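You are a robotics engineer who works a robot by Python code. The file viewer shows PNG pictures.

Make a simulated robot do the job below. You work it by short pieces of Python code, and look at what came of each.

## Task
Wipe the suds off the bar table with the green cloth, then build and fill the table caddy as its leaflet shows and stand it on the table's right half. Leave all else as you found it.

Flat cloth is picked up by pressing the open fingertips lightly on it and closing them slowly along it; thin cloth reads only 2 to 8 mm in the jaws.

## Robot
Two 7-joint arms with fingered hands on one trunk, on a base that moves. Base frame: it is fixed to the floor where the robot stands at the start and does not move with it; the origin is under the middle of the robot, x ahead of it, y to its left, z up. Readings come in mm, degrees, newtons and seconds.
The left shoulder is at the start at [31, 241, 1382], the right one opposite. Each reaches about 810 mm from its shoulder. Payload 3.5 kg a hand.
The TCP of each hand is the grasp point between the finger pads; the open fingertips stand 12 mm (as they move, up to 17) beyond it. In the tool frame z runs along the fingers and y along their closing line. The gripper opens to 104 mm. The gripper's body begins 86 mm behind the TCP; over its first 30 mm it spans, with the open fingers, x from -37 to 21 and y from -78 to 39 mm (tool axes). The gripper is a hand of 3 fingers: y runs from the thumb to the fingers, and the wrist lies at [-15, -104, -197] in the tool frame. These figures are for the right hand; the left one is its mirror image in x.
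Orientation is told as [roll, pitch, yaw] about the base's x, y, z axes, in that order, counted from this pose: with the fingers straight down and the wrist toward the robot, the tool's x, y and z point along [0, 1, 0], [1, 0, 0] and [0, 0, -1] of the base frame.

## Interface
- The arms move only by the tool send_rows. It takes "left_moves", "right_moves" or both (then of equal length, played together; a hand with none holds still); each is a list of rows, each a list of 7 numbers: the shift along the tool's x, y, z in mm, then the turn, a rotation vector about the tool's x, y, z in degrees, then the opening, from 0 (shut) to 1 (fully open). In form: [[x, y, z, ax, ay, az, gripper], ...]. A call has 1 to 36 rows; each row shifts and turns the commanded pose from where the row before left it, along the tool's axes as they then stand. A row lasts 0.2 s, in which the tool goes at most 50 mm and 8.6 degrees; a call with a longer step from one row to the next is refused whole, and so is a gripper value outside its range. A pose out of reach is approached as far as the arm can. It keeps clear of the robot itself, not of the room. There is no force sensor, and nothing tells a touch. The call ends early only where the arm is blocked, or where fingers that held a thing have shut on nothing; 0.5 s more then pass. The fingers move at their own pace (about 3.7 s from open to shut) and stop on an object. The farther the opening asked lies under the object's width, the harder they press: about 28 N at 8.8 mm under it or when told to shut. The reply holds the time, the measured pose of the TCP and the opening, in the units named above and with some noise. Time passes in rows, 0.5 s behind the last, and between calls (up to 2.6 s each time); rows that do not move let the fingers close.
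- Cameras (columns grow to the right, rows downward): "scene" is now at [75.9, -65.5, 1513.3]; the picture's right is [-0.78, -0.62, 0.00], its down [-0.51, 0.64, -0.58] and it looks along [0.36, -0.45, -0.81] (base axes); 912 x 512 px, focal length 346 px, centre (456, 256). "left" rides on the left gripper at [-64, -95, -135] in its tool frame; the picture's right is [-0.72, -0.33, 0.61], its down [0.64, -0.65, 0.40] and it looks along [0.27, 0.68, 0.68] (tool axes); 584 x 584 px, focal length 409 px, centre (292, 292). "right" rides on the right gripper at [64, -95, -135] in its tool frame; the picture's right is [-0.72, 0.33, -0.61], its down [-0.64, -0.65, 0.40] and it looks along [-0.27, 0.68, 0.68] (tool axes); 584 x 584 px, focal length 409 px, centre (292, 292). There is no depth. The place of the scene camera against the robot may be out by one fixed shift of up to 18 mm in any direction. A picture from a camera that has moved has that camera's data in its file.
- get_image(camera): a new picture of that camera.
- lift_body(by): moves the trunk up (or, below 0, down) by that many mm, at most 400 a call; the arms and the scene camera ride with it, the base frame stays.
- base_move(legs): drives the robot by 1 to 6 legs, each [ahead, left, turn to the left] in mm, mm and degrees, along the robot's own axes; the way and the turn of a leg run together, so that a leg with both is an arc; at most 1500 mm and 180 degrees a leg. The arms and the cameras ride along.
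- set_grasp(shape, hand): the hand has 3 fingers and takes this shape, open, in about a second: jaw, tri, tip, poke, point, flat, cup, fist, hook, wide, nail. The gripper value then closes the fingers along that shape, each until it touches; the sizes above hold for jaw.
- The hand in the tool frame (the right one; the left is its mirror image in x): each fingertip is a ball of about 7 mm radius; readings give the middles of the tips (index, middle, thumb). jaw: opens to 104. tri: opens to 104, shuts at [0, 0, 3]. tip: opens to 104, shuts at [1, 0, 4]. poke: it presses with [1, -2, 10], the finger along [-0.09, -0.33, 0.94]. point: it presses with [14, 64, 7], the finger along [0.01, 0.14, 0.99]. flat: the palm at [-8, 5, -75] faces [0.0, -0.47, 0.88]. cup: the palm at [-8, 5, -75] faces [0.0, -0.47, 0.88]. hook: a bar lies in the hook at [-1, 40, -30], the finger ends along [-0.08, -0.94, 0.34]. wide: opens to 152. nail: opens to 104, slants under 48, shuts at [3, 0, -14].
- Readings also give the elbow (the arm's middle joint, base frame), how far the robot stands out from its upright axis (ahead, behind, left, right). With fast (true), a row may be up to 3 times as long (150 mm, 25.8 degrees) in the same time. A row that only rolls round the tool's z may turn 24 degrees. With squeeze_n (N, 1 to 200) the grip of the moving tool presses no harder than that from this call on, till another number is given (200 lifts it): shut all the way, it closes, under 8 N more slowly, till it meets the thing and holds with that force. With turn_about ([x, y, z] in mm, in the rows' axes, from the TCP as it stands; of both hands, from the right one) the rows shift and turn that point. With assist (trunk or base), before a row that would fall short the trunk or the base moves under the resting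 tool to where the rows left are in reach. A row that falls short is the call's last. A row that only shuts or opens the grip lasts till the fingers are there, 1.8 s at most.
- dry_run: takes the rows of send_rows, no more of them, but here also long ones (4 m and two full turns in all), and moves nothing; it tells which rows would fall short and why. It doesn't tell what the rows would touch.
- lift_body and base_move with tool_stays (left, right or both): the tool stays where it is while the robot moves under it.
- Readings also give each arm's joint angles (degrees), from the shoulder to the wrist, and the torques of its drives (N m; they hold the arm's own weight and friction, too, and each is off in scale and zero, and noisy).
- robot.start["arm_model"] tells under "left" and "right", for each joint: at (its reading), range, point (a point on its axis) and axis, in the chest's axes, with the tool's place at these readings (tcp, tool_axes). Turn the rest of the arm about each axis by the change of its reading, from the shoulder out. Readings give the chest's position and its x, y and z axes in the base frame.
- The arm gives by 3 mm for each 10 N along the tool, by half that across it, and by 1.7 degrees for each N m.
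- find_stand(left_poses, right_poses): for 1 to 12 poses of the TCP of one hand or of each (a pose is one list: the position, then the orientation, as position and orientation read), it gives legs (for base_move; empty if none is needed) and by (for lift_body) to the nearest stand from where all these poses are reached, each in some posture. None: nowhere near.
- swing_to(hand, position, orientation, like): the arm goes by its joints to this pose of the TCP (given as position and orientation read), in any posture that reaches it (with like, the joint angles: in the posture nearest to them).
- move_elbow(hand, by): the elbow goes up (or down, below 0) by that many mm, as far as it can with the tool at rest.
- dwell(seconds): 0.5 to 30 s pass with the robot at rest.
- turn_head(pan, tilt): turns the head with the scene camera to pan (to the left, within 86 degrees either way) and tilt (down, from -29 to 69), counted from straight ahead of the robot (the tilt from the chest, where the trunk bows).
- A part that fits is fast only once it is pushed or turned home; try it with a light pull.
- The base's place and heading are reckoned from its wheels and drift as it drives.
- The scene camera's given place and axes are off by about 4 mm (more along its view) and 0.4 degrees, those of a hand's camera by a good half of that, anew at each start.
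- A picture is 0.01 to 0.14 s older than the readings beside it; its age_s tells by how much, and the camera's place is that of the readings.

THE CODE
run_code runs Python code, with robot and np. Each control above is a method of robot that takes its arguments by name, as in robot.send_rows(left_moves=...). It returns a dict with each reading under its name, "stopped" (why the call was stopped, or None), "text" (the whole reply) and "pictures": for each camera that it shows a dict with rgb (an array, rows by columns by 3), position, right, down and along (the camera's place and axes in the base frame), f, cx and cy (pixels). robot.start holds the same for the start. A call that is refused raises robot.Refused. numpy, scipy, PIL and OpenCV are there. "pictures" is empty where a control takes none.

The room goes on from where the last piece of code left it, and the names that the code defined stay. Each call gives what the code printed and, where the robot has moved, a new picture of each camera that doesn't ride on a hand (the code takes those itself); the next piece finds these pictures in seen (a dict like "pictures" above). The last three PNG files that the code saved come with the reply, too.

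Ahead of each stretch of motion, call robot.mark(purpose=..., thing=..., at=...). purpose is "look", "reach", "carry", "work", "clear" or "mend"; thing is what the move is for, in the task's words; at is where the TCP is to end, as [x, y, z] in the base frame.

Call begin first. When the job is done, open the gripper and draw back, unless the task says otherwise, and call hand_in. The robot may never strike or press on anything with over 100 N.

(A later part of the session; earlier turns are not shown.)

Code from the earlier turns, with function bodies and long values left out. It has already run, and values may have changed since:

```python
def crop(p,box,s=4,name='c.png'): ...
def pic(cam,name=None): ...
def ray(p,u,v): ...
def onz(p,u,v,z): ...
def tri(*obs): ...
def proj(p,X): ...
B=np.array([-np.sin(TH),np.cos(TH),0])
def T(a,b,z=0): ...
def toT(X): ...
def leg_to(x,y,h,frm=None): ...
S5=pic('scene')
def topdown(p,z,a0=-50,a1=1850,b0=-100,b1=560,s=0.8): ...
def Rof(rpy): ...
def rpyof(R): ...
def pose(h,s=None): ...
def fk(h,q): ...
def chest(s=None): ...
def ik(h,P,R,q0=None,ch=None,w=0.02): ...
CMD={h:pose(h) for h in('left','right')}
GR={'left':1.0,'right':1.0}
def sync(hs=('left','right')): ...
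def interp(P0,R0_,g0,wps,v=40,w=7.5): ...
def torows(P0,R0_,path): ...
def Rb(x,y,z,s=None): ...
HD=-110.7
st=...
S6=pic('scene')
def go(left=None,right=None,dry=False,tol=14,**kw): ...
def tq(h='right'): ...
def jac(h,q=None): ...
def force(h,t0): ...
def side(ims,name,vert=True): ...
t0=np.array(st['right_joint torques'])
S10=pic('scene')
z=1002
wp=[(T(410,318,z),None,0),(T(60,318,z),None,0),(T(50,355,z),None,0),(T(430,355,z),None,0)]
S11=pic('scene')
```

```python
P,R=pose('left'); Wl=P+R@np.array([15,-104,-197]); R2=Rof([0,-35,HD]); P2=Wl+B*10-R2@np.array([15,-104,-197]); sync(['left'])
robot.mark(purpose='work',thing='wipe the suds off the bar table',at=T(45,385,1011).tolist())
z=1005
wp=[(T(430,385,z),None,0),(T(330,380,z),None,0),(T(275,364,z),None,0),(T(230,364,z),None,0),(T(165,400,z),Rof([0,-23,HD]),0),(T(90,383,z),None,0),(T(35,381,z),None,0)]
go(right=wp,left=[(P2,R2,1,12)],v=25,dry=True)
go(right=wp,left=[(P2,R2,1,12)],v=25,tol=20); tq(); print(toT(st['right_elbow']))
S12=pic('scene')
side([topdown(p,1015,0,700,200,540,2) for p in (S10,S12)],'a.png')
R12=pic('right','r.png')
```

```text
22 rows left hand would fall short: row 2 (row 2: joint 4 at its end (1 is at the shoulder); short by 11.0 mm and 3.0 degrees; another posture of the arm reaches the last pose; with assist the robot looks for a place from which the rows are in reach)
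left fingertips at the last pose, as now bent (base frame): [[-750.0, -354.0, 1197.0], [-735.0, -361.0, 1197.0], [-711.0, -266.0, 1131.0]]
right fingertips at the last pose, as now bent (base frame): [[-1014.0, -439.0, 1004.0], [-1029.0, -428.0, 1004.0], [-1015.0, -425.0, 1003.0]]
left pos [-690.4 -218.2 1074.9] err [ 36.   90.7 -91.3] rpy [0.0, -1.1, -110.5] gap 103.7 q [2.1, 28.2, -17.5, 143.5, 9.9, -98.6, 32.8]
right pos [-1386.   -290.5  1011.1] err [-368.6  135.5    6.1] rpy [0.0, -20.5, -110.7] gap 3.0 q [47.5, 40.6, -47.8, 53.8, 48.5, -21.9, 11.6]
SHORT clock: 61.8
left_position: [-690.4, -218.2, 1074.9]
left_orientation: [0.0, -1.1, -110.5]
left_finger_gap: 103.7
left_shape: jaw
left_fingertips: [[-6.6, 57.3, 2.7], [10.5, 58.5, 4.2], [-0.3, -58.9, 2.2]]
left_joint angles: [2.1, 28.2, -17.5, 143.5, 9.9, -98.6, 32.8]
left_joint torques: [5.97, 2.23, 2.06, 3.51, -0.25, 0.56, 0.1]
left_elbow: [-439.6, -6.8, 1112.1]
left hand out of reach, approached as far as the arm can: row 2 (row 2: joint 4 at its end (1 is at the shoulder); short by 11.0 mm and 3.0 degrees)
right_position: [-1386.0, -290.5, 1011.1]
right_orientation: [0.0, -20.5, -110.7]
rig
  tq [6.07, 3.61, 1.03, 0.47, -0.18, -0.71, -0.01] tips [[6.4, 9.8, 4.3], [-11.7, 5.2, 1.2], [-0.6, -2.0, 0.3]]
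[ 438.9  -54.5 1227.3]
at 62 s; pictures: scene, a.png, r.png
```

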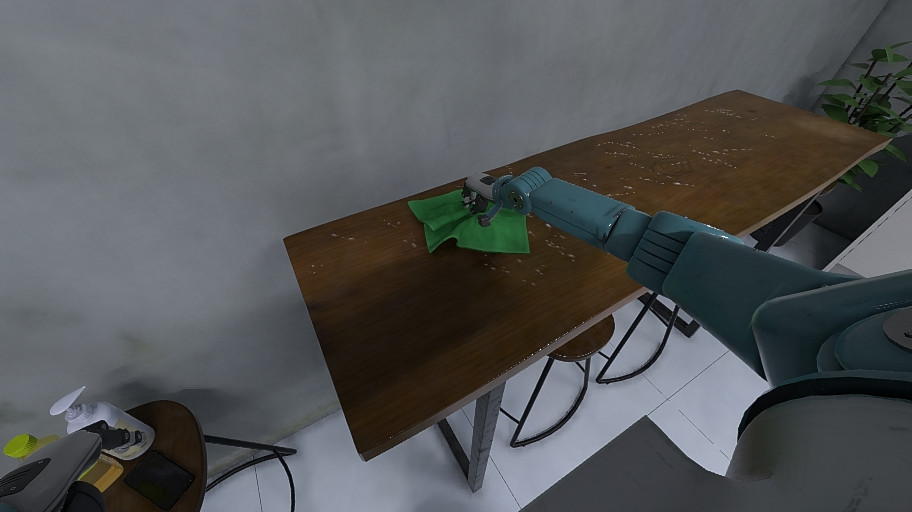

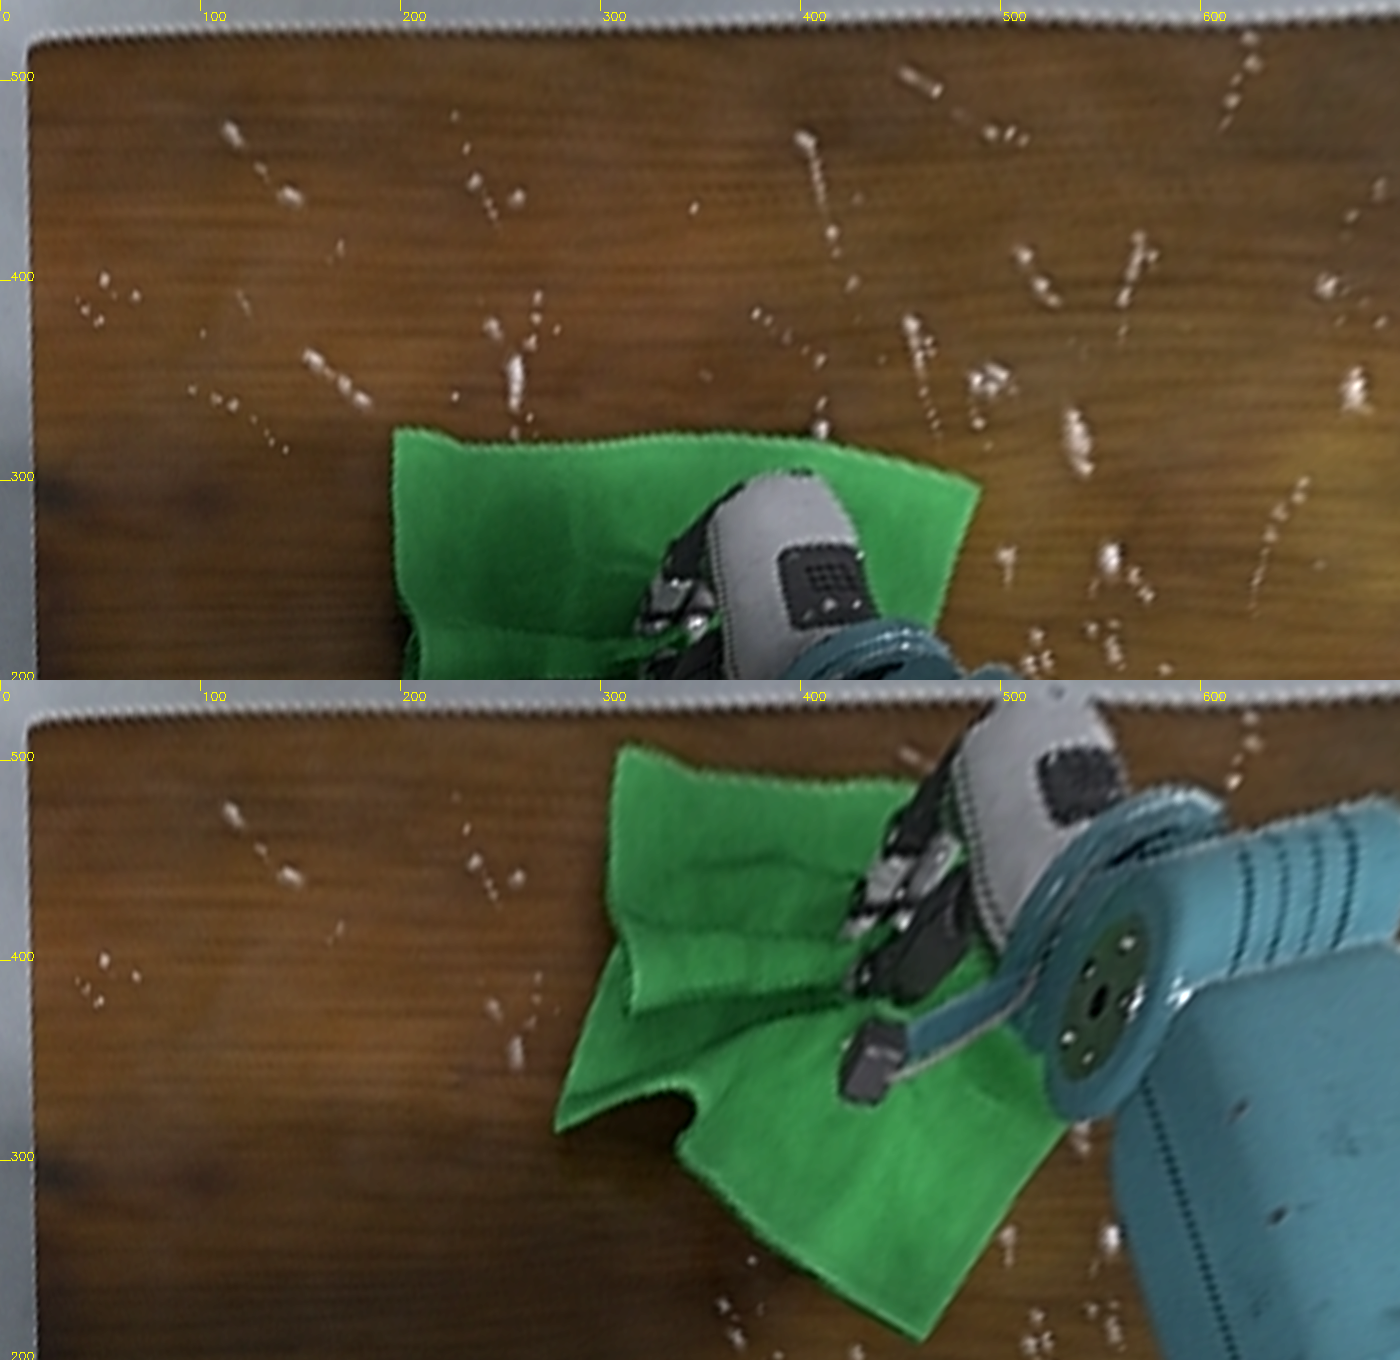

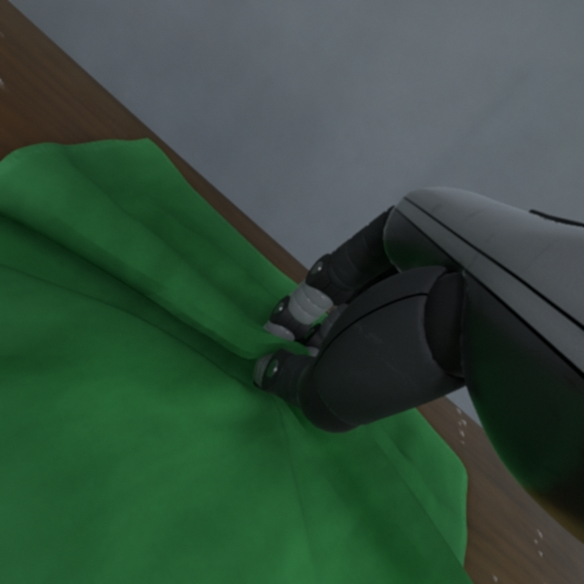

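```python
import re,ast
def cmdpos(h,R=None):
    t=robot.dry_run(**{h+'_moves':[[0,0,0,0,0,0,GR[h]]]})['text']
    tips=np.array(ast.literal_eval(re.search(h+r' fingertips.*?: (\[\[.*?\]\])',t).group(1)))
    R=CMD[h][1] if R is None else R
    return (tips-np.array(st[h+'_fingertips'])@R.T).mean(0)
print(toT(cmdpos('right')),cmdpos('left'),pose('left')[0])
def go(left=None,right=None,dry=False,v=40,w=7.5,quiet=False,check=True,**kw):
    global st
    paths={h:interp(*CMD[h],GR[h],x,v,w) for h,x in(('left',left),('right',right)) if x}
    n=max(len(p) for p in paths.values())
    for h in paths: paths[h]+= [paths[h][-1]]*(n-len(paths[h]))
    rows={h:torows(*CMD[h],paths[h]) for h in paths}
    if dry:
        k=int(np.ceil(n/36)); idx=sorted(set(list(range(n-1,-1,-k))))
        t=robot.dry_run(**{h+'_moves':torows(*CMD[h],[paths[h][i] for i in idx]) for h in paths})['text']
        print(n,'rows (step',k,')',[l for l in t.split('\n') if 'fingertips at' not in l]); return 'every row is in reach' in t
    for k in range(0,n,36):
        a={h+'_moves':r[k:k+36] for h,r in rows.items()}
        if check:
            t=robot.dry_run(**a)['text']
            if 'every row is in reach' not in t: print('NOT SENT',k,t); return False
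        st=robot.send_rows(**a,**kw)
        for h in paths:
            P,R,g=paths[h][min(k+35,n-1)]; CMD[h]=(P,R); GR[h]=g
        if st['stopped'] or 'out of reach' in st['text']:
            print('STOPPED',k,st['stopped'],[l for l in st['text'].split('\n') if 'reach' in l]); sync(paths.keys())
            for h in paths: CMD[h]=(cmdpos(h),CMD[h][1])
            return False
    if not quiet:
        for h in paths: print(h,'pos',pose(h)[0],'err',pose(h)[0]-CMD[h][0],'rpy',st[h+'_orientation'],'gap',st[h+'_finger_gap'],'q',st[h+'_joint angles'])
    return True
CMD['right']=(cmdpos('right'),Rof([0,-20,HD]))
lw=[(P+B*45,Rof([0,-6,HD]),1,12),(P2+B*35,R2,1,12)]
go(right=wp[1:],left=lw,v=25,dry=True)
```

```text
[ 428.3  385.2 1003. ] [-691.1 -219.1 1074.7] [-690.4 -218.2 1074.9]
19 rows (step 1 ) ['every row is in reach']
at 62 s; pictures: scene
```

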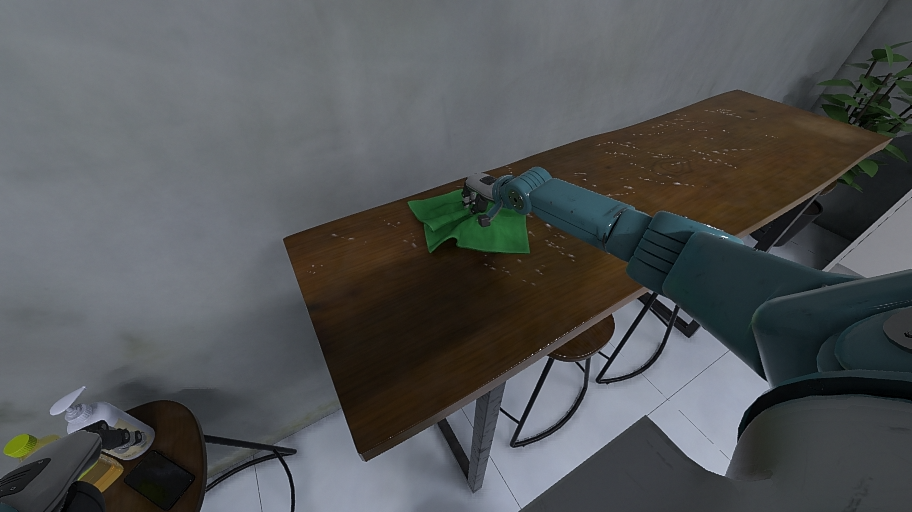

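```python
z=1004
wp=[(T(330,380,z),None,0),(T(275,362,z),None,0),(T(230,362,z),None,0),(T(175,402,z),Rof([0,-23,HD]),0),(T(150,402,z),None,0),(T(90,383,z),None,0),(T(35,381,z),None,0)]
ok=go(right=wp,left=lw,v=25); tq(); print(toT(st['right_elbow']))
S12=pic('scene'); R12=pic('right','r.png')
if ok:
    st=robot.lift_body(by=-60,tool_stays='right'); print(st['stopped'],toT(st['chest position']),toT(st['right_position']),toT(cmdpos('right')),toT(st['left_position']),toT(st['right_elbow']),toT(st['left_elbow'])); tq()
S13=pic('scene'); L13=pic('left','l.png')
```

```text
left pos [-741.2 -341.8 1165.8] err [-2.4 -0.1 -0.4] rpy [0.3, -34.8, -110.8] gap 103.7 q [8.7, 25.6, -17.8, 135.0, -6.1, -67.6, 32.4]
right pos [-1019.8  -427.8  1012. ] err [-2.4 -1.8  8. ] rpy [-0.1, -23.5, -110.7] gap 3.0 q [47.8, -3.7, -50.3, 51.1, -18.8, -46.5, 62.5]
  tq [7.44, -4.13, 0.36, 1.35, 1.08, 0.11, 0.06] tips [[6.4, 9.8, 4.3], [-11.7, 5.2, 1.2], [0.1, -3.0, 0.2]]
[ 222.1  -13.  1188.5]
None [  20.4 -255.3 1322.9] [  36.2  383.2 1012.2] [  35.5  381.6 1004.9] [-194.   204.1 1106.3] [ 233.3    0.5 1128.8] [-292.6 -192.8 1031.5]
  tq [8.34, -2.46, 1.0, 1.53, 0.86, -0.3, -0.03] tips [[6.4, 9.8, 4.3], [-11.7, 5.2, 1.2], [0.1, -3.2, 1.4]]
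at 68 s; pictures: scene, r.png, l.png
```

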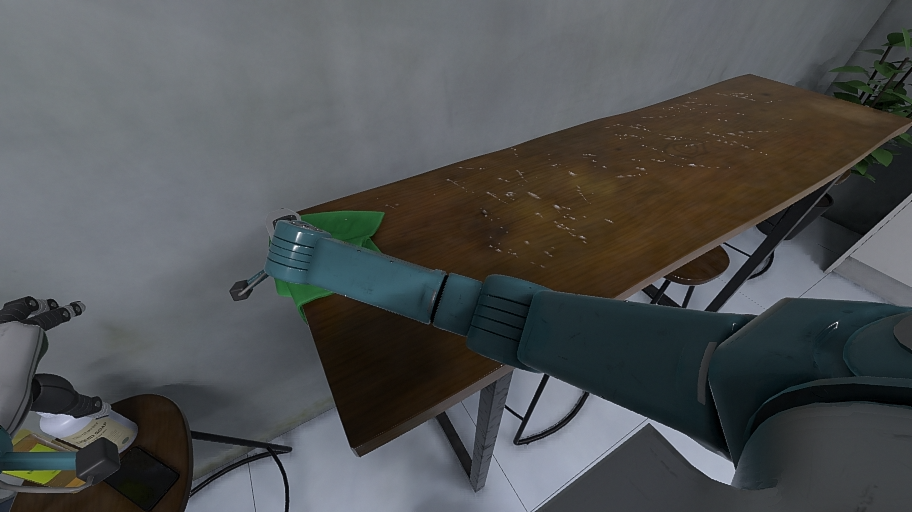

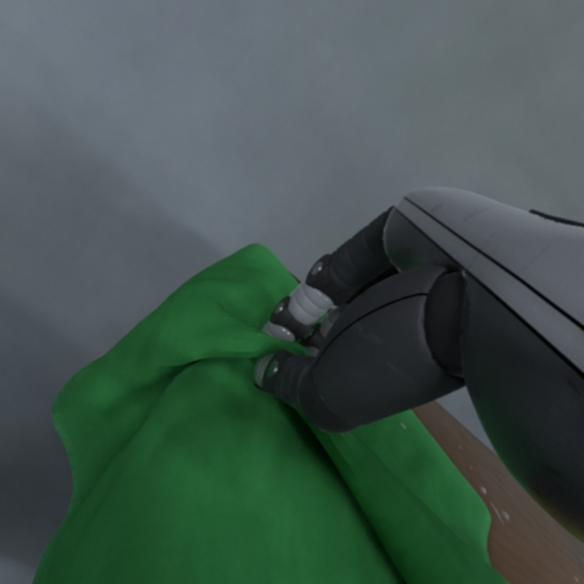

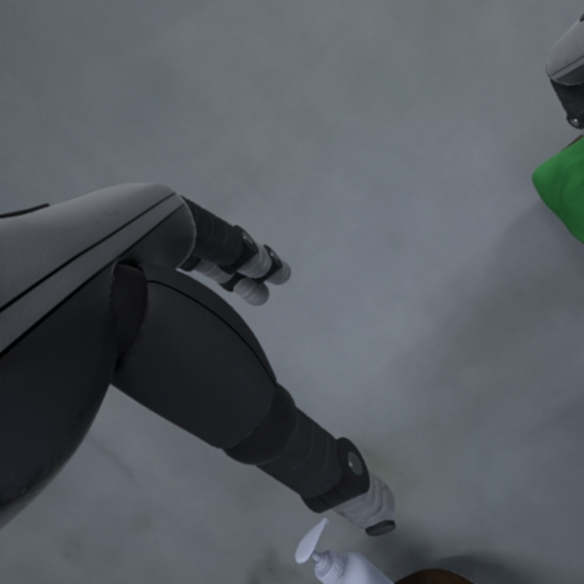

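```python
def avg(cam,n=6):
    ps=[pic(cam) for _ in range(n)]; p=dict(ps[0]); p['rgb']=np.mean([q['rgb'] for q in ps],0).round().astype('uint8')
    for k in('position','right','down','along'): p[k]=np.mean([q[k] for q in ps],0)
    return p
S13=avg('scene')
side([topdown(p,1017,200,950,80,550,2) for p in (S13,)],'a.png')
side([topdown(p,1017,200,950,80,550,2) for p in (S5,)],'b.png')
```

```text
at 68 s; pictures: a.png, b.png
```

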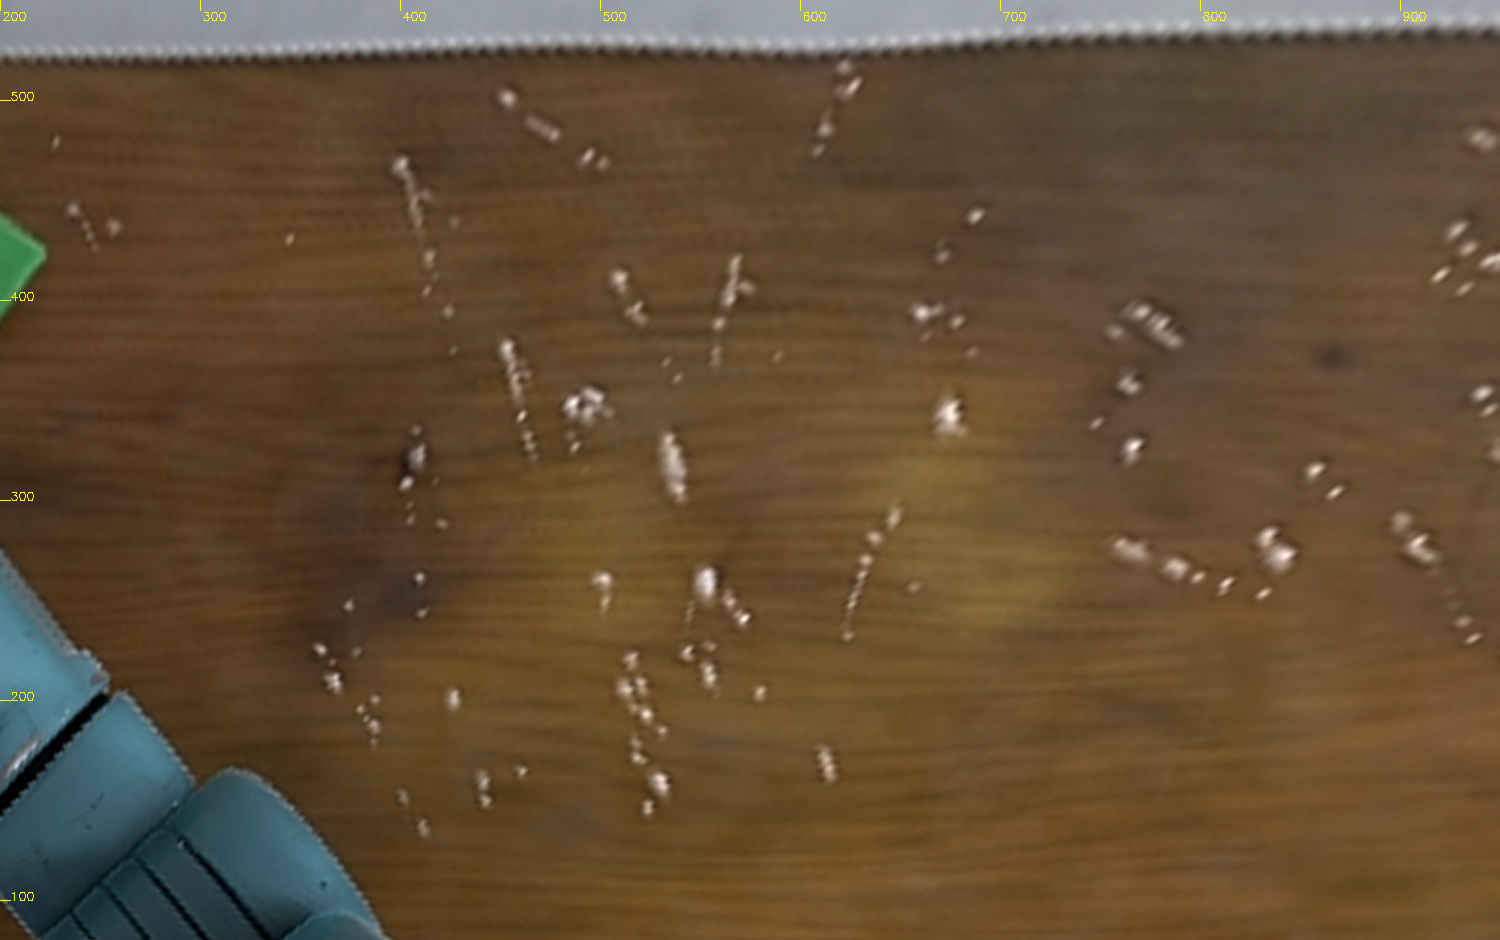

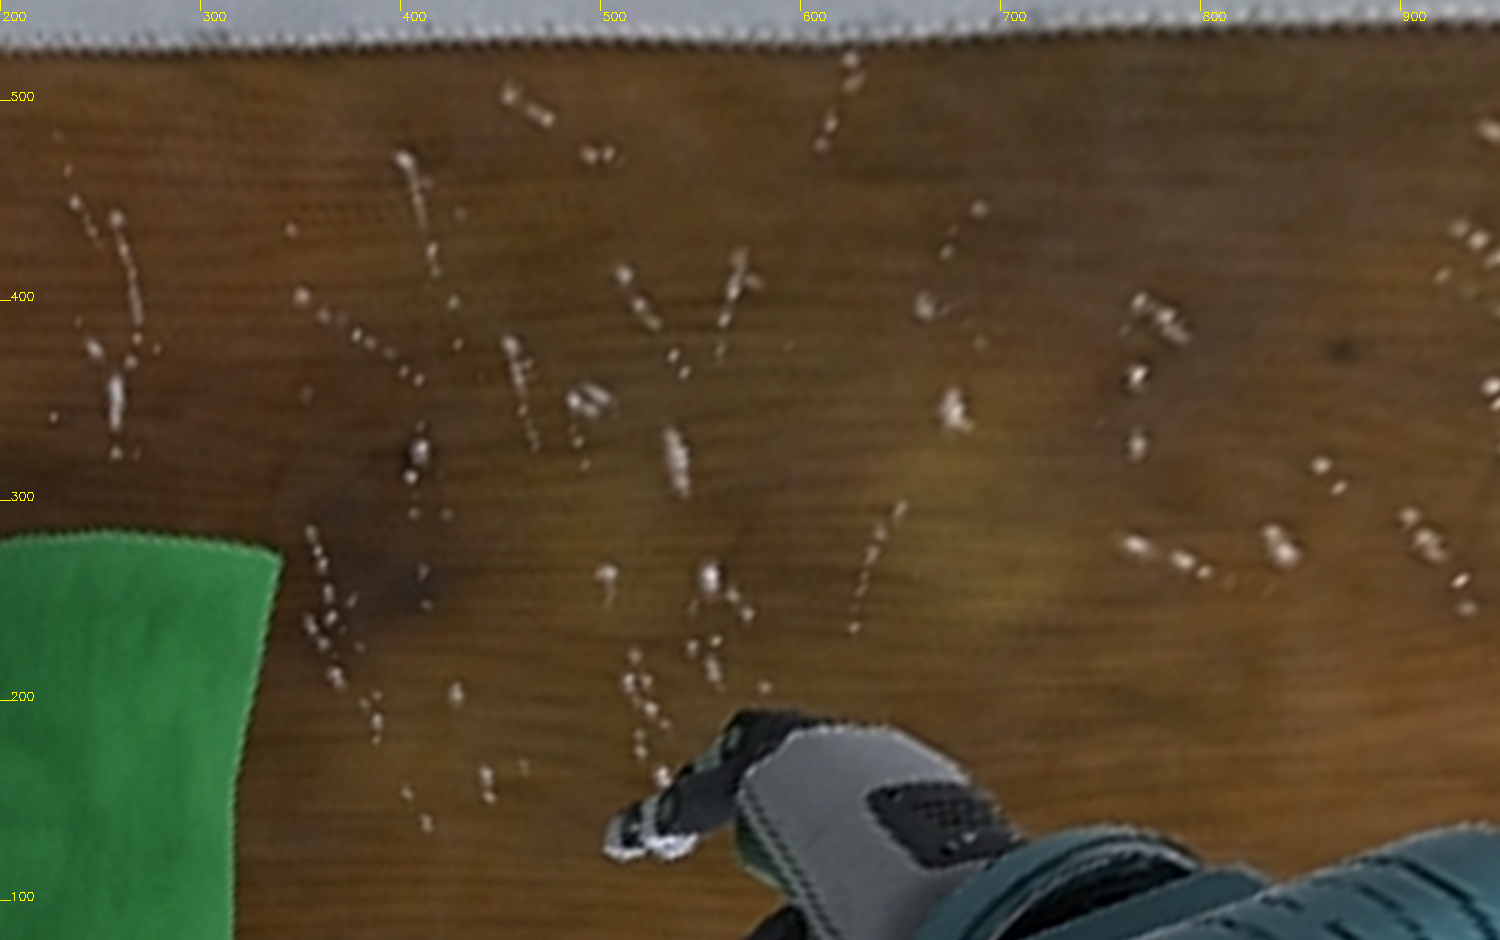

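```python
CMD['right']=(cmdpos('right'),Rof([0,-23,HD])); sync(['left'])
OFF=np.array([-14,5.])
def wipepath(pts,over=5):
    pts=np.array(pts,float)-OFF; cur=toT(CMD['right'][0])[:2]; allp=np.vstack([cur,pts]); out=[]
    for i in range(1,len(allp)):
        u=allp[i]-allp[i-1]; u/=np.linalg.norm(u)+1e-9
        w=(allp[i+1]-allp[i]) if i+1<len(allp) else -u; w=w/(np.linalg.norm(w)+1e-9)
        p=allp[i]+over*(u-w)/2
        z=np.interp(p[1],[100,400],[1006.5,1004]); pit=np.interp(p[1],[420,510],[-23,-30])
        out.append((T(p[0],p[1],z),Rof([0,pit,HD]),0))
    return out
wp=wipepath([(52,398),(112,472),(146,437),(170,412),(252,430),(237,447),(226,482),(345,430),(400,468),(420,440),(418,410),(425,378),(408,325),(412,290),(410,245),(372,247),(360,225),(380,198),(388,180),(410,134),(442,150),(458,165),(426,202)])
if go(right=wp,v=25,dry=True): go(right=wp,v=25); tq(); print(toT(st['right_elbow']))
S14=avg('scene'); side([topdown(S14,1017,0,750,80,550,2)],'a.png')
```

```text
57 rows (step 2 ) ['every row is in reach']
right pos [-1329.7  -114.9  1011.6] err [-0.2  0.5  5.9] rpy [-0.3, -23.4, -110.5] gap 2.9 q [-6.0, 77.6, -16.9, 113.5, 6.9, -28.5, 72.1]
  tq [1.68, 7.63, 1.05, 1.17, 0.47, 0.27, 0.03] tips [[6.4, 9.8, 4.3], [-11.7, 5.2, 1.2], [-0.4, -2.5, -0.3]]
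[ 550.5 -216.9 1246.6]
at 81 s; pictures: scene, a.png
```

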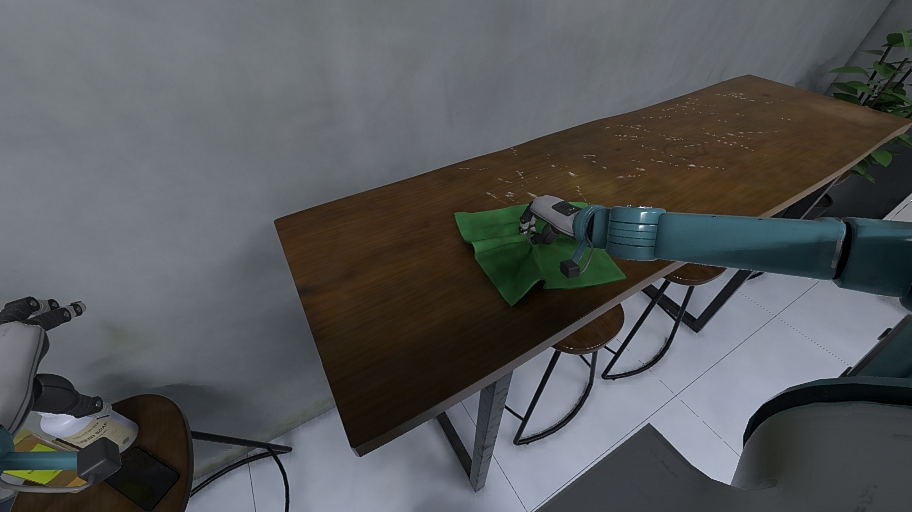

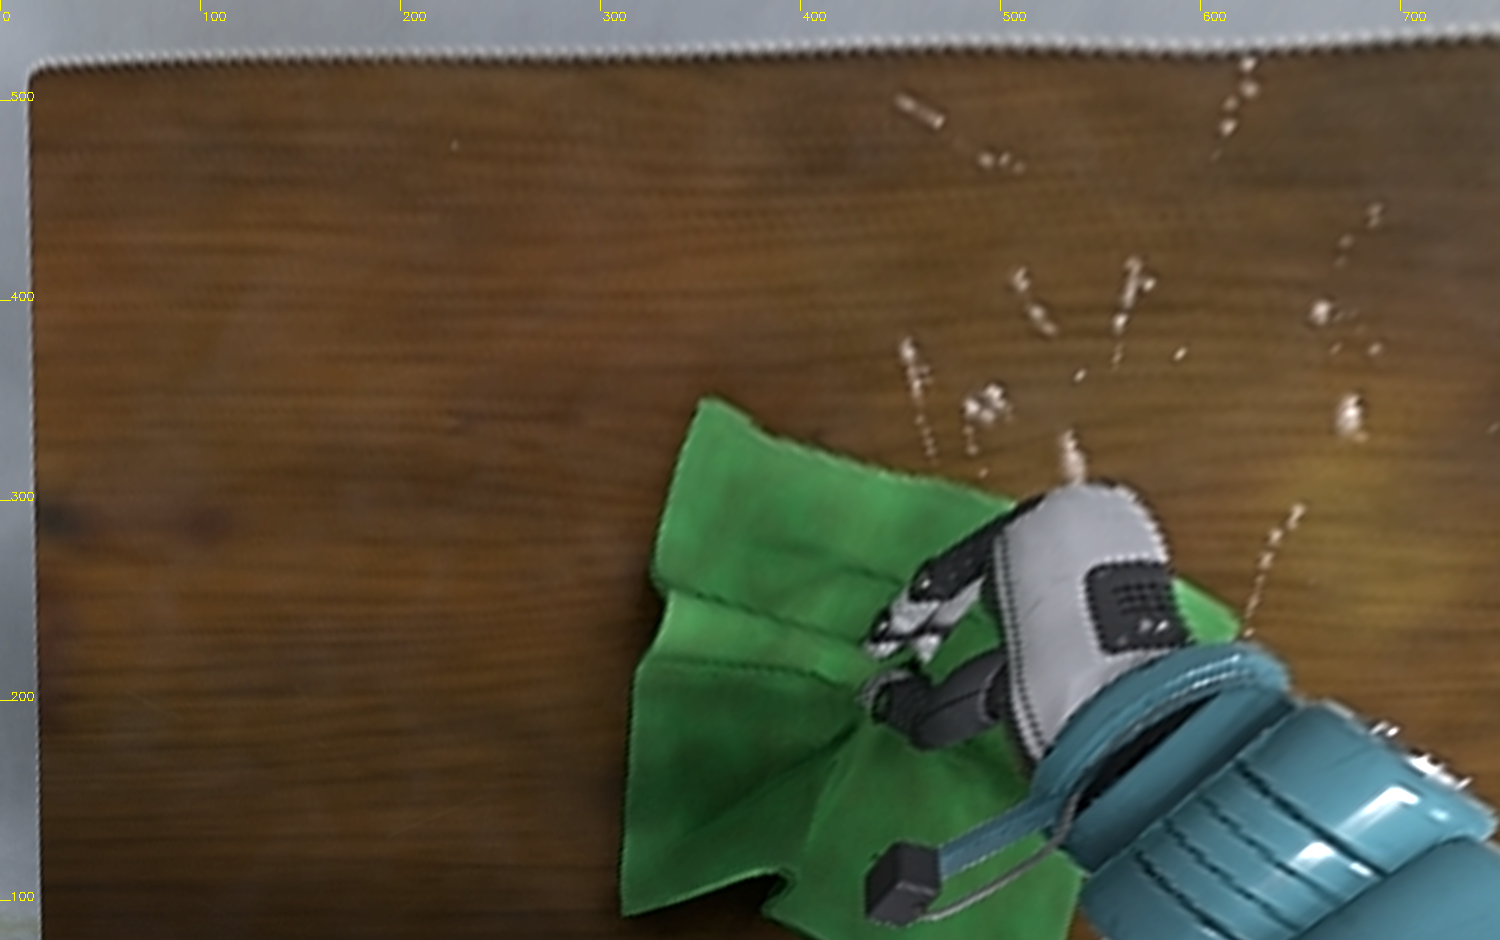

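```python
def report():
    print(st['stopped'],st['robot x, y, heading'],'chest',toT(st['chest position']),'R',toT(st['right_position']),st['right_orientation'],'cmd',toT(cmdpos('right')),'L',toT(st['left_position']),'elb',toT(st['right_elbow']),toT(st['left_elbow'])); tq()
w=T(420,-248); st=robot.base_move(legs=[leg_to(w[0],w[1],HD+0.5)],tool_stays='right'); report()
S15=avg('scene'); side([topdown(S15,1017,300,1050,80,550,2)],'a.png'); L15=pic('left','l.png')
```

```text
None [-1147.1, 303.5, -110.3] chest [ 413.6 -237.3 1325. ] R [ 430.9  195.9 1011.4] [0.1, -23.5, -110.8] cmd [ 431.9  196.8 1011.1] L [ 200.6  223.6 1105.9] elb [ 675.1  -96.3 1044.4] [ 101.4 -173.7 1032.9]
  tq [2.72, -1.37, -0.3, 0.92, 1.44, -0.1, 0.05] tips [[6.4, 9.8, 4.3], [-10.6, 6.3, 1.9], [0.9, -2.6, -0.2]]
at 90 s; pictures: scene, a.png, l.png
```

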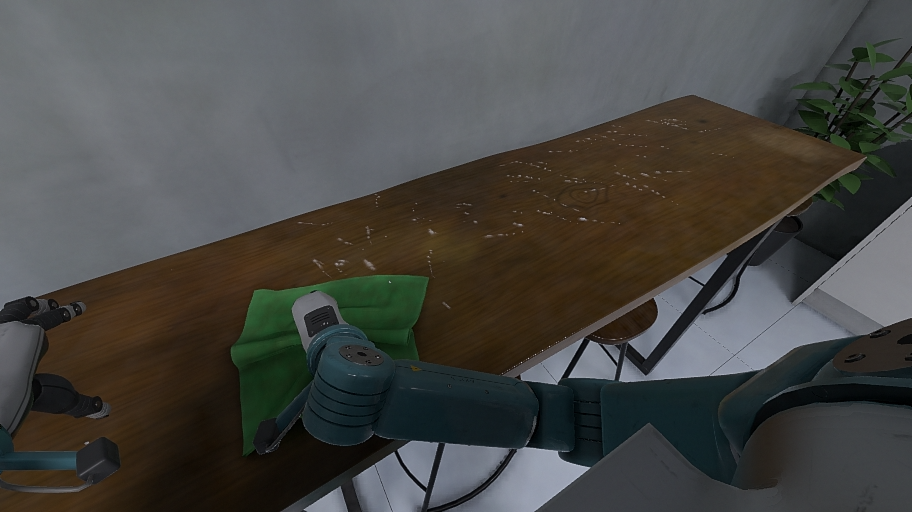

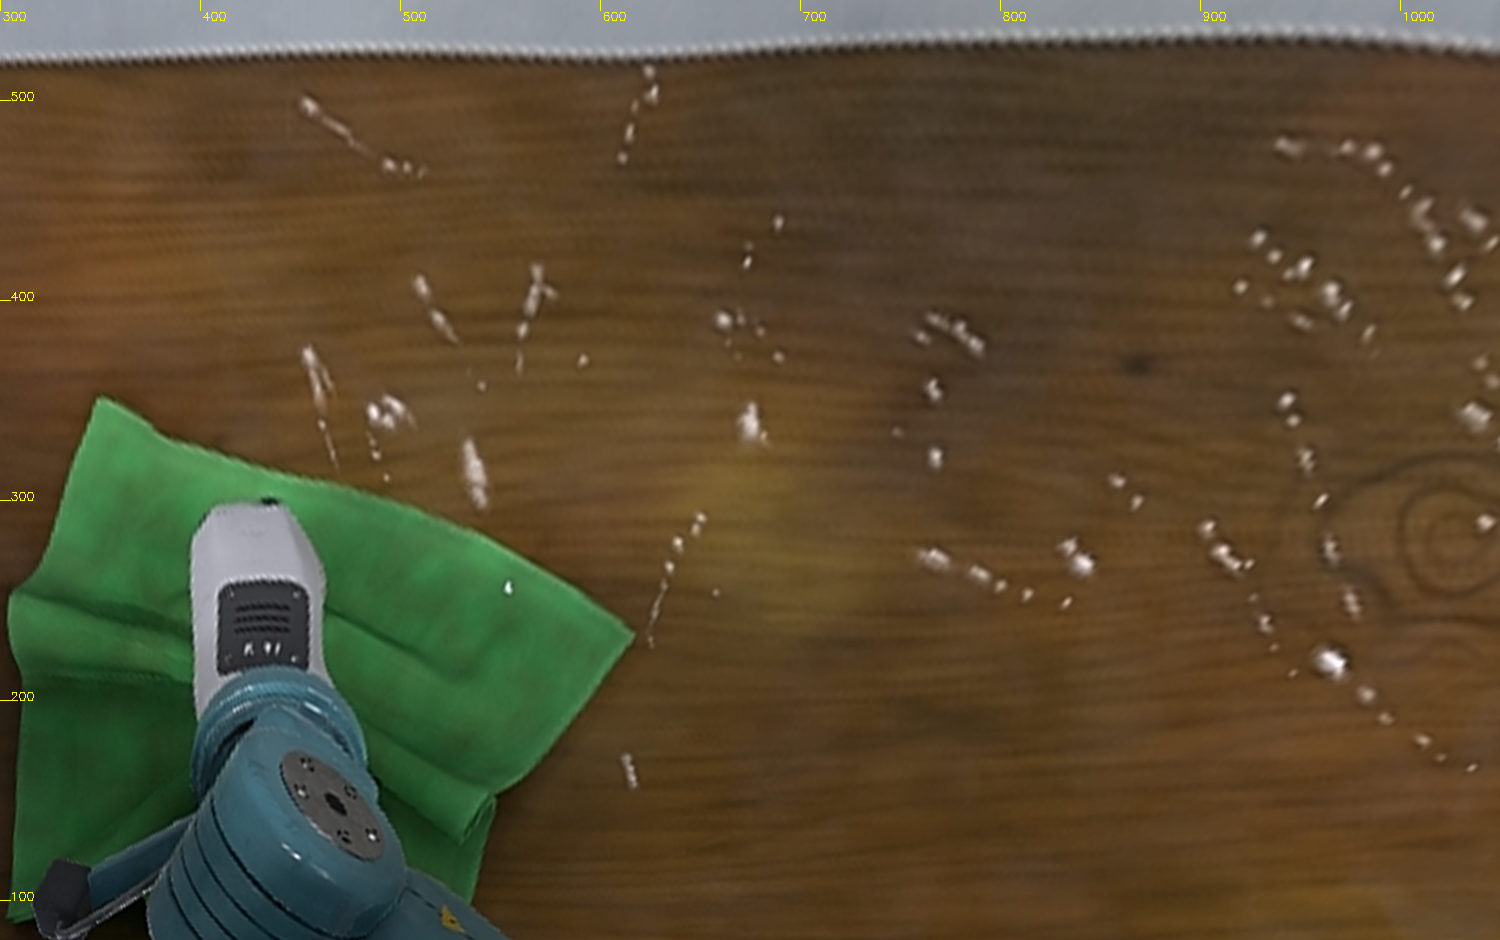

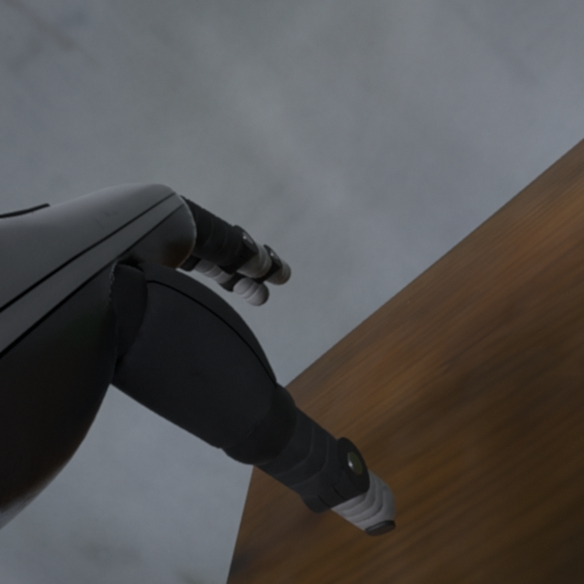

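```python
CMD['right']=(cmdpos('right'),pose('right')[1]); sync(['left'])
robot.mark(purpose='work',thing='wipe the suds off the bar table',at=T(885,293,1011).tolist())
P=CMD['right'][0].copy(); P[2]=1006
wp=[(P,None,0)]+wipepath([(523,143),(524,185),(515,215),(502,255),(493,311),(494,347),(467,317),(455,375),(453,498),(495,468),(511,465),(510,408),(527,381),(540,358),(535,328),(541,298),(553,256),(549,221),(556,206),(580,201),(568,243),(560,365),(569,415),(591,370),(611,471),(625,505),(689,439),(674,420),(664,388),(686,374),(676,338),(650,291),(634,266),(626,230),(615,160),(658,254),(767,271),(800,257),(833,250),(840,272),(768,321),(748,334),(767,355),(763,388),(788,378),(858,309),(872,297)])
if go(right=wp,v=25,dry=True): go(right=wp,v=25); tq(); print(toT(st['right_elbow']))
S16=avg('scene'); side([topdown(S16,1017,200,950,80,550,2)],'a.png')
```

```text
126 rows (step 4 ) ['every row is in reach']
NOT SENT 0 right hand would fall short: row 28 (row 28: the arm is stretched; short by 4.0 mm and 0.0 degrees; another posture of the arm reaches the last pose; with assist the robot looks for a place from which the rows are in reach)
right fingertips at the last pose, as now bent (base frame): [[-1484.0, -270.0, 1005.0], [-1497.0, -260.0, 1005.0], [-1484.0, -257.0, 1003.0]]
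  tq [2.72, -1.37, -0.3, 0.92, 1.44, -0.1, 0.05] tips [[6.4, 9.8, 4.3], [-10.6, 6.3, 1.9], [0.9, -2.6, -0.2]]
[ 675.1  -96.3 1044.4]
at 93 s; pictures: scene, a.png
```

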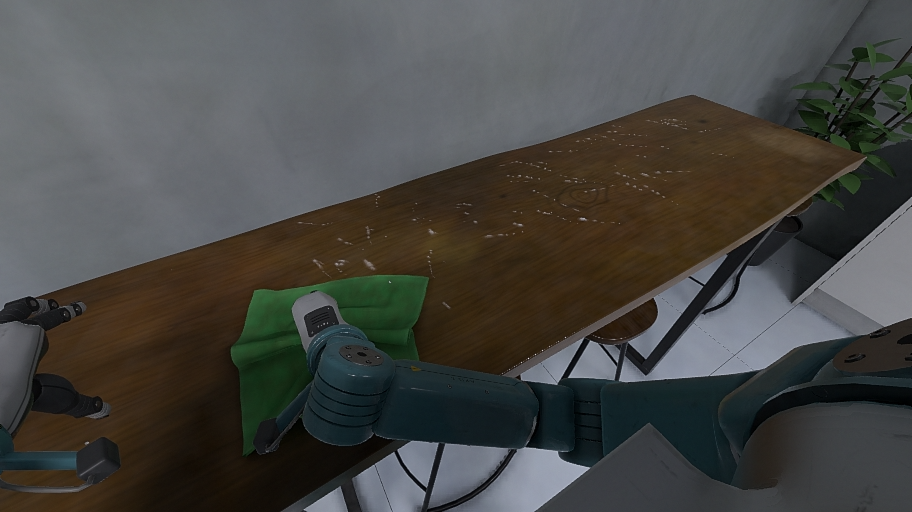

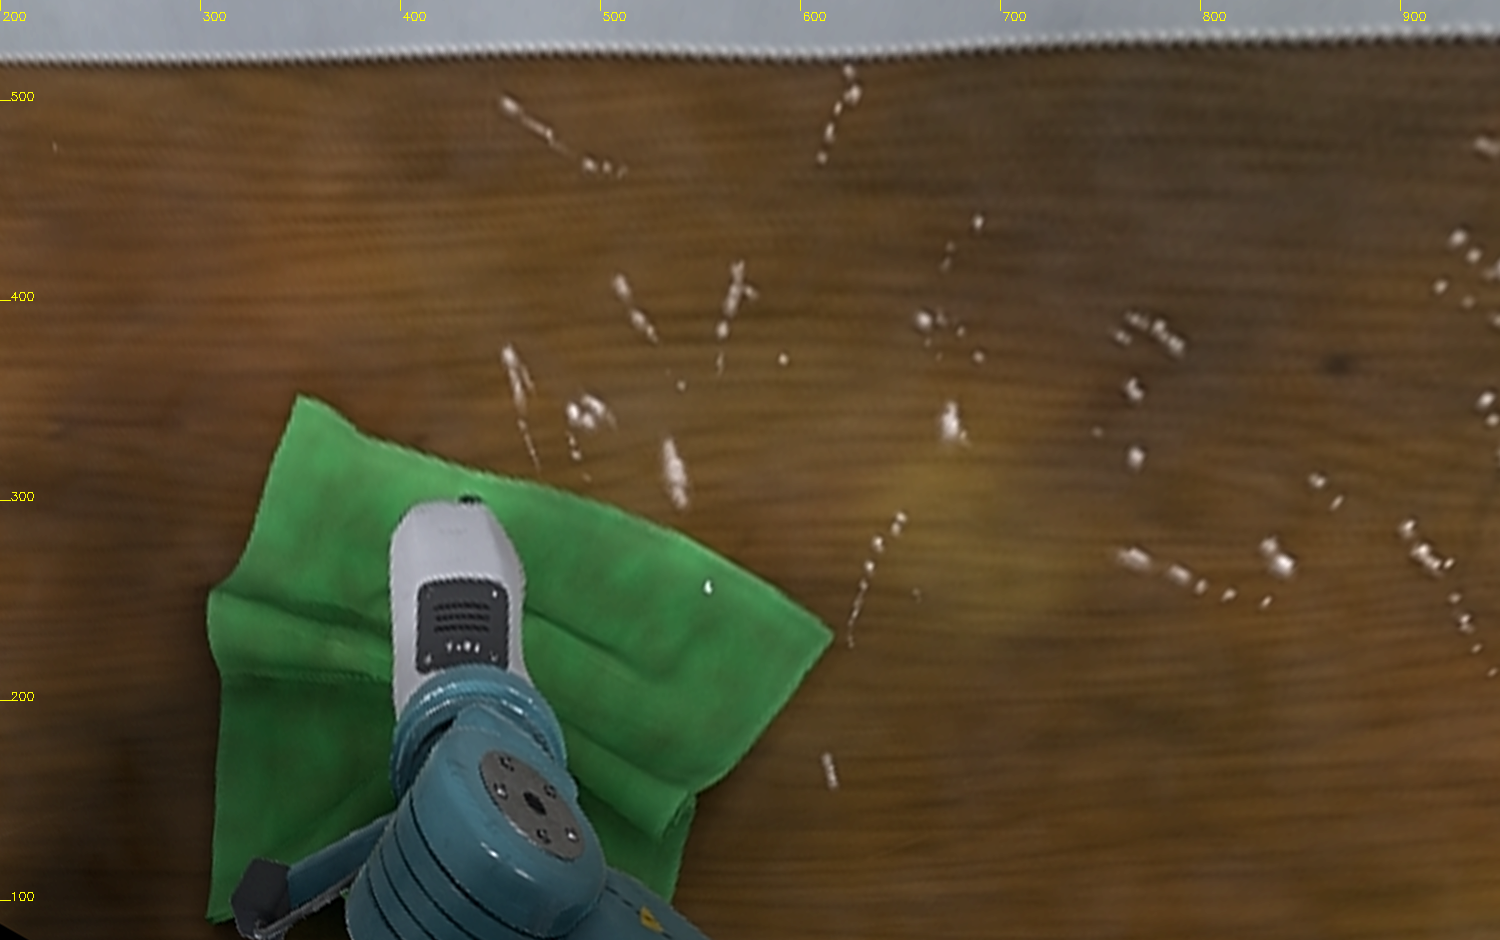

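```python
def lean(wp):
    sa=toT(st['chest position'])[0]+240; out=[]
    for P,R,g in wp:
        if R is not None:
            a,b,_=toT(P); k=np.interp(b,[400,500],[0,1])
            R=Rof([0,-23-10*k,HD+k*np.clip((sa-a)/18,-12,12)])
        out.append((P,R,g))
    return out
wp=lean(wp)
print(min(ik('right',P,R,q0=[45,15,-30,50,10,-30,20])[0][3] for P,R,g in wp[1:]))
if go(right=wp,v=25,dry=True): go(right=wp,v=25); tq(); print(toT(st['right_elbow']))
S16=avg('scene'); side([topdown(S16,1017,200,950,80,550,2)],'a.png')
```

```text
18.010102654199006
126 rows (step 4 ) ['every row is in reach']
right pos [-1783.4   -39.2  1010.3] err [ 1.  -1.6  5.4] rpy [0.3, -23.6, -110.7] gap 2.8 q [29.2, 73.4, -44.6, 90.5, 34.1, -17.2, 45.6]
  tq [3.56, 10.4, 1.47, -0.99, 0.02, -0.86, -0.17] tips [[6.1, 10.4, 3.7], [-9.3, 7.0, 3.3], [0.9, -2.6, -0.2]]
[ 939.8 -149.9 1236.3]
at 123 s; pictures: scene, a.png
```

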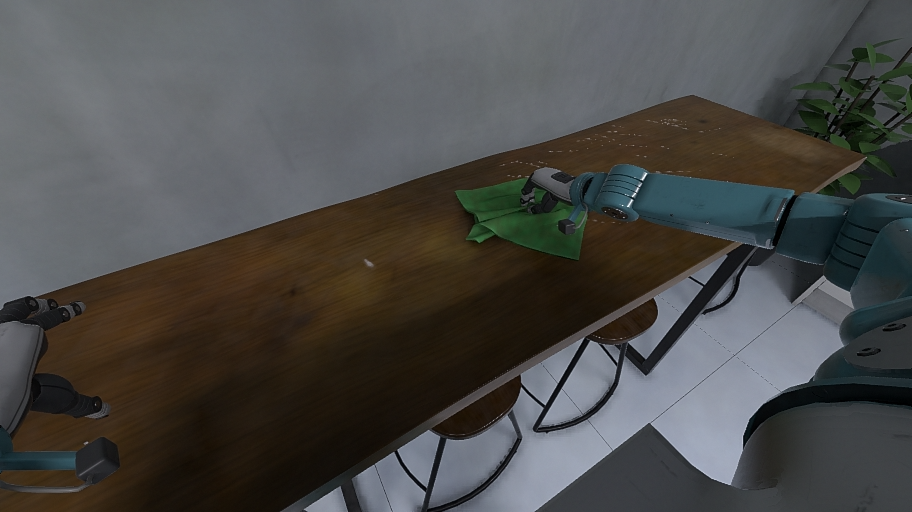

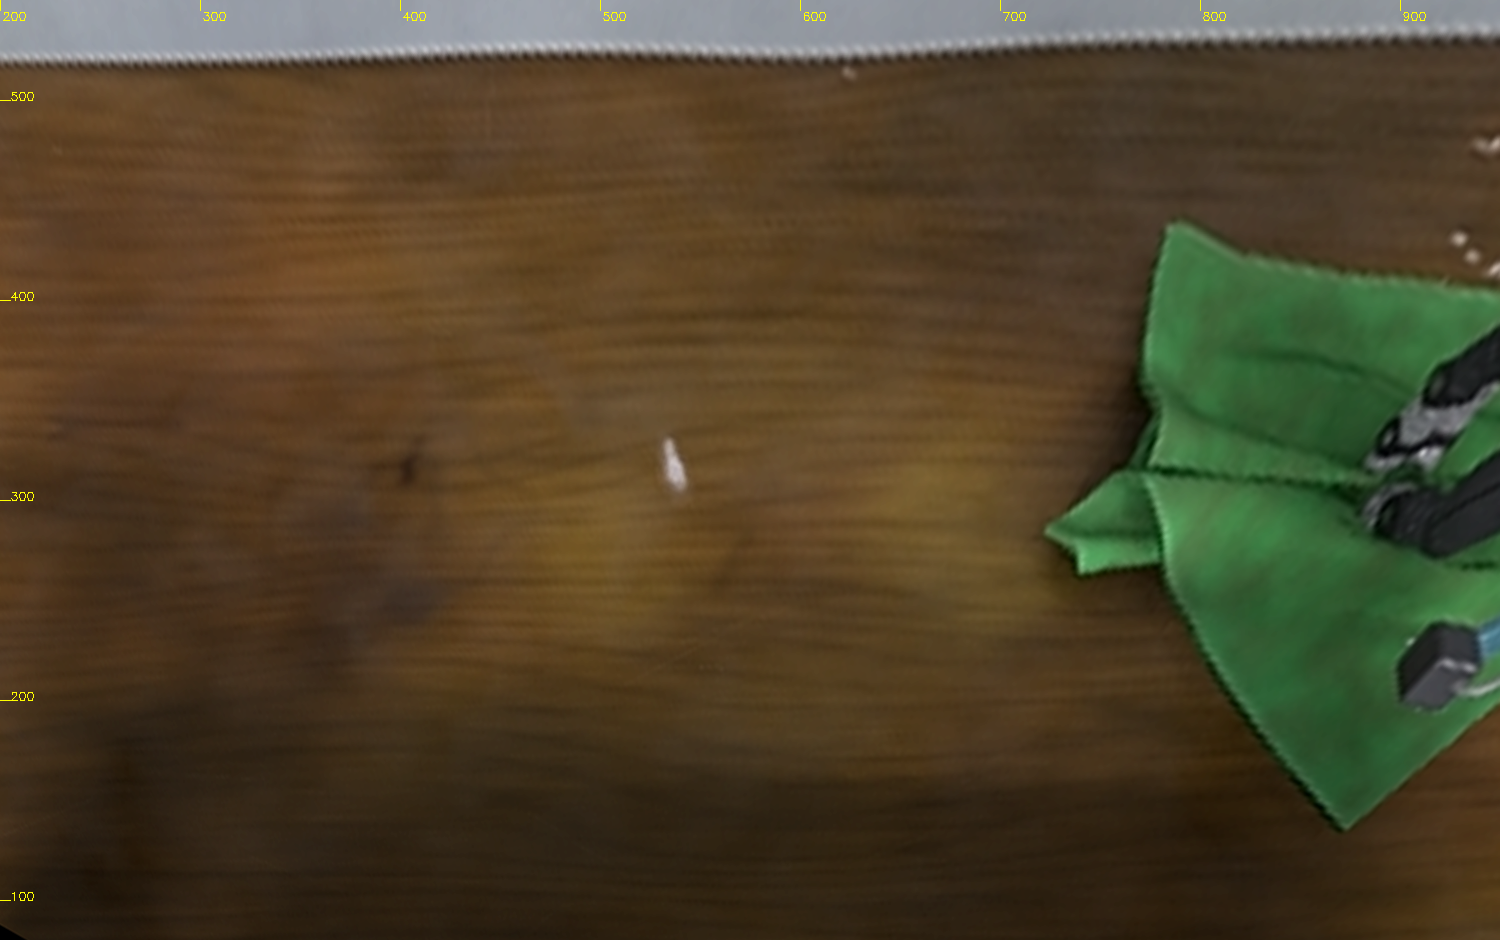

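```python
w=T(865,-235); st=robot.base_move(legs=[leg_to(w[0],w[1],HD+0.5)],tool_stays='right'); report()
S17=avg('scene'); side([topdown(S17,1017,700,1450,80,550,2)],'a.png'); side([topdown(S15,1017,700,1450,80,550,2)],'b.png')
```

```text
None [-1570.2, 444.2, -110.5] chest [ 860.  -219.  1324.5] R [ 888.3  285.9 1010.5] [0.3, -23.6, -110.9] cmd [ 889.4  287.8 1010.8] L [ 648.4  241.9 1106.9] elb [1137.5  -26.4 1076.7] [ 550.3 -155.  1031.8]
  tq [3.66, -0.28, 0.65, 0.55, 1.04, -0.68, -0.05] tips [[6.1, 10.4, 3.7], [-9.3, 7.0, 3.3], [0.9, -2.6, -0.2]]
at 132 s; pictures: scene, a.png, b.png
```

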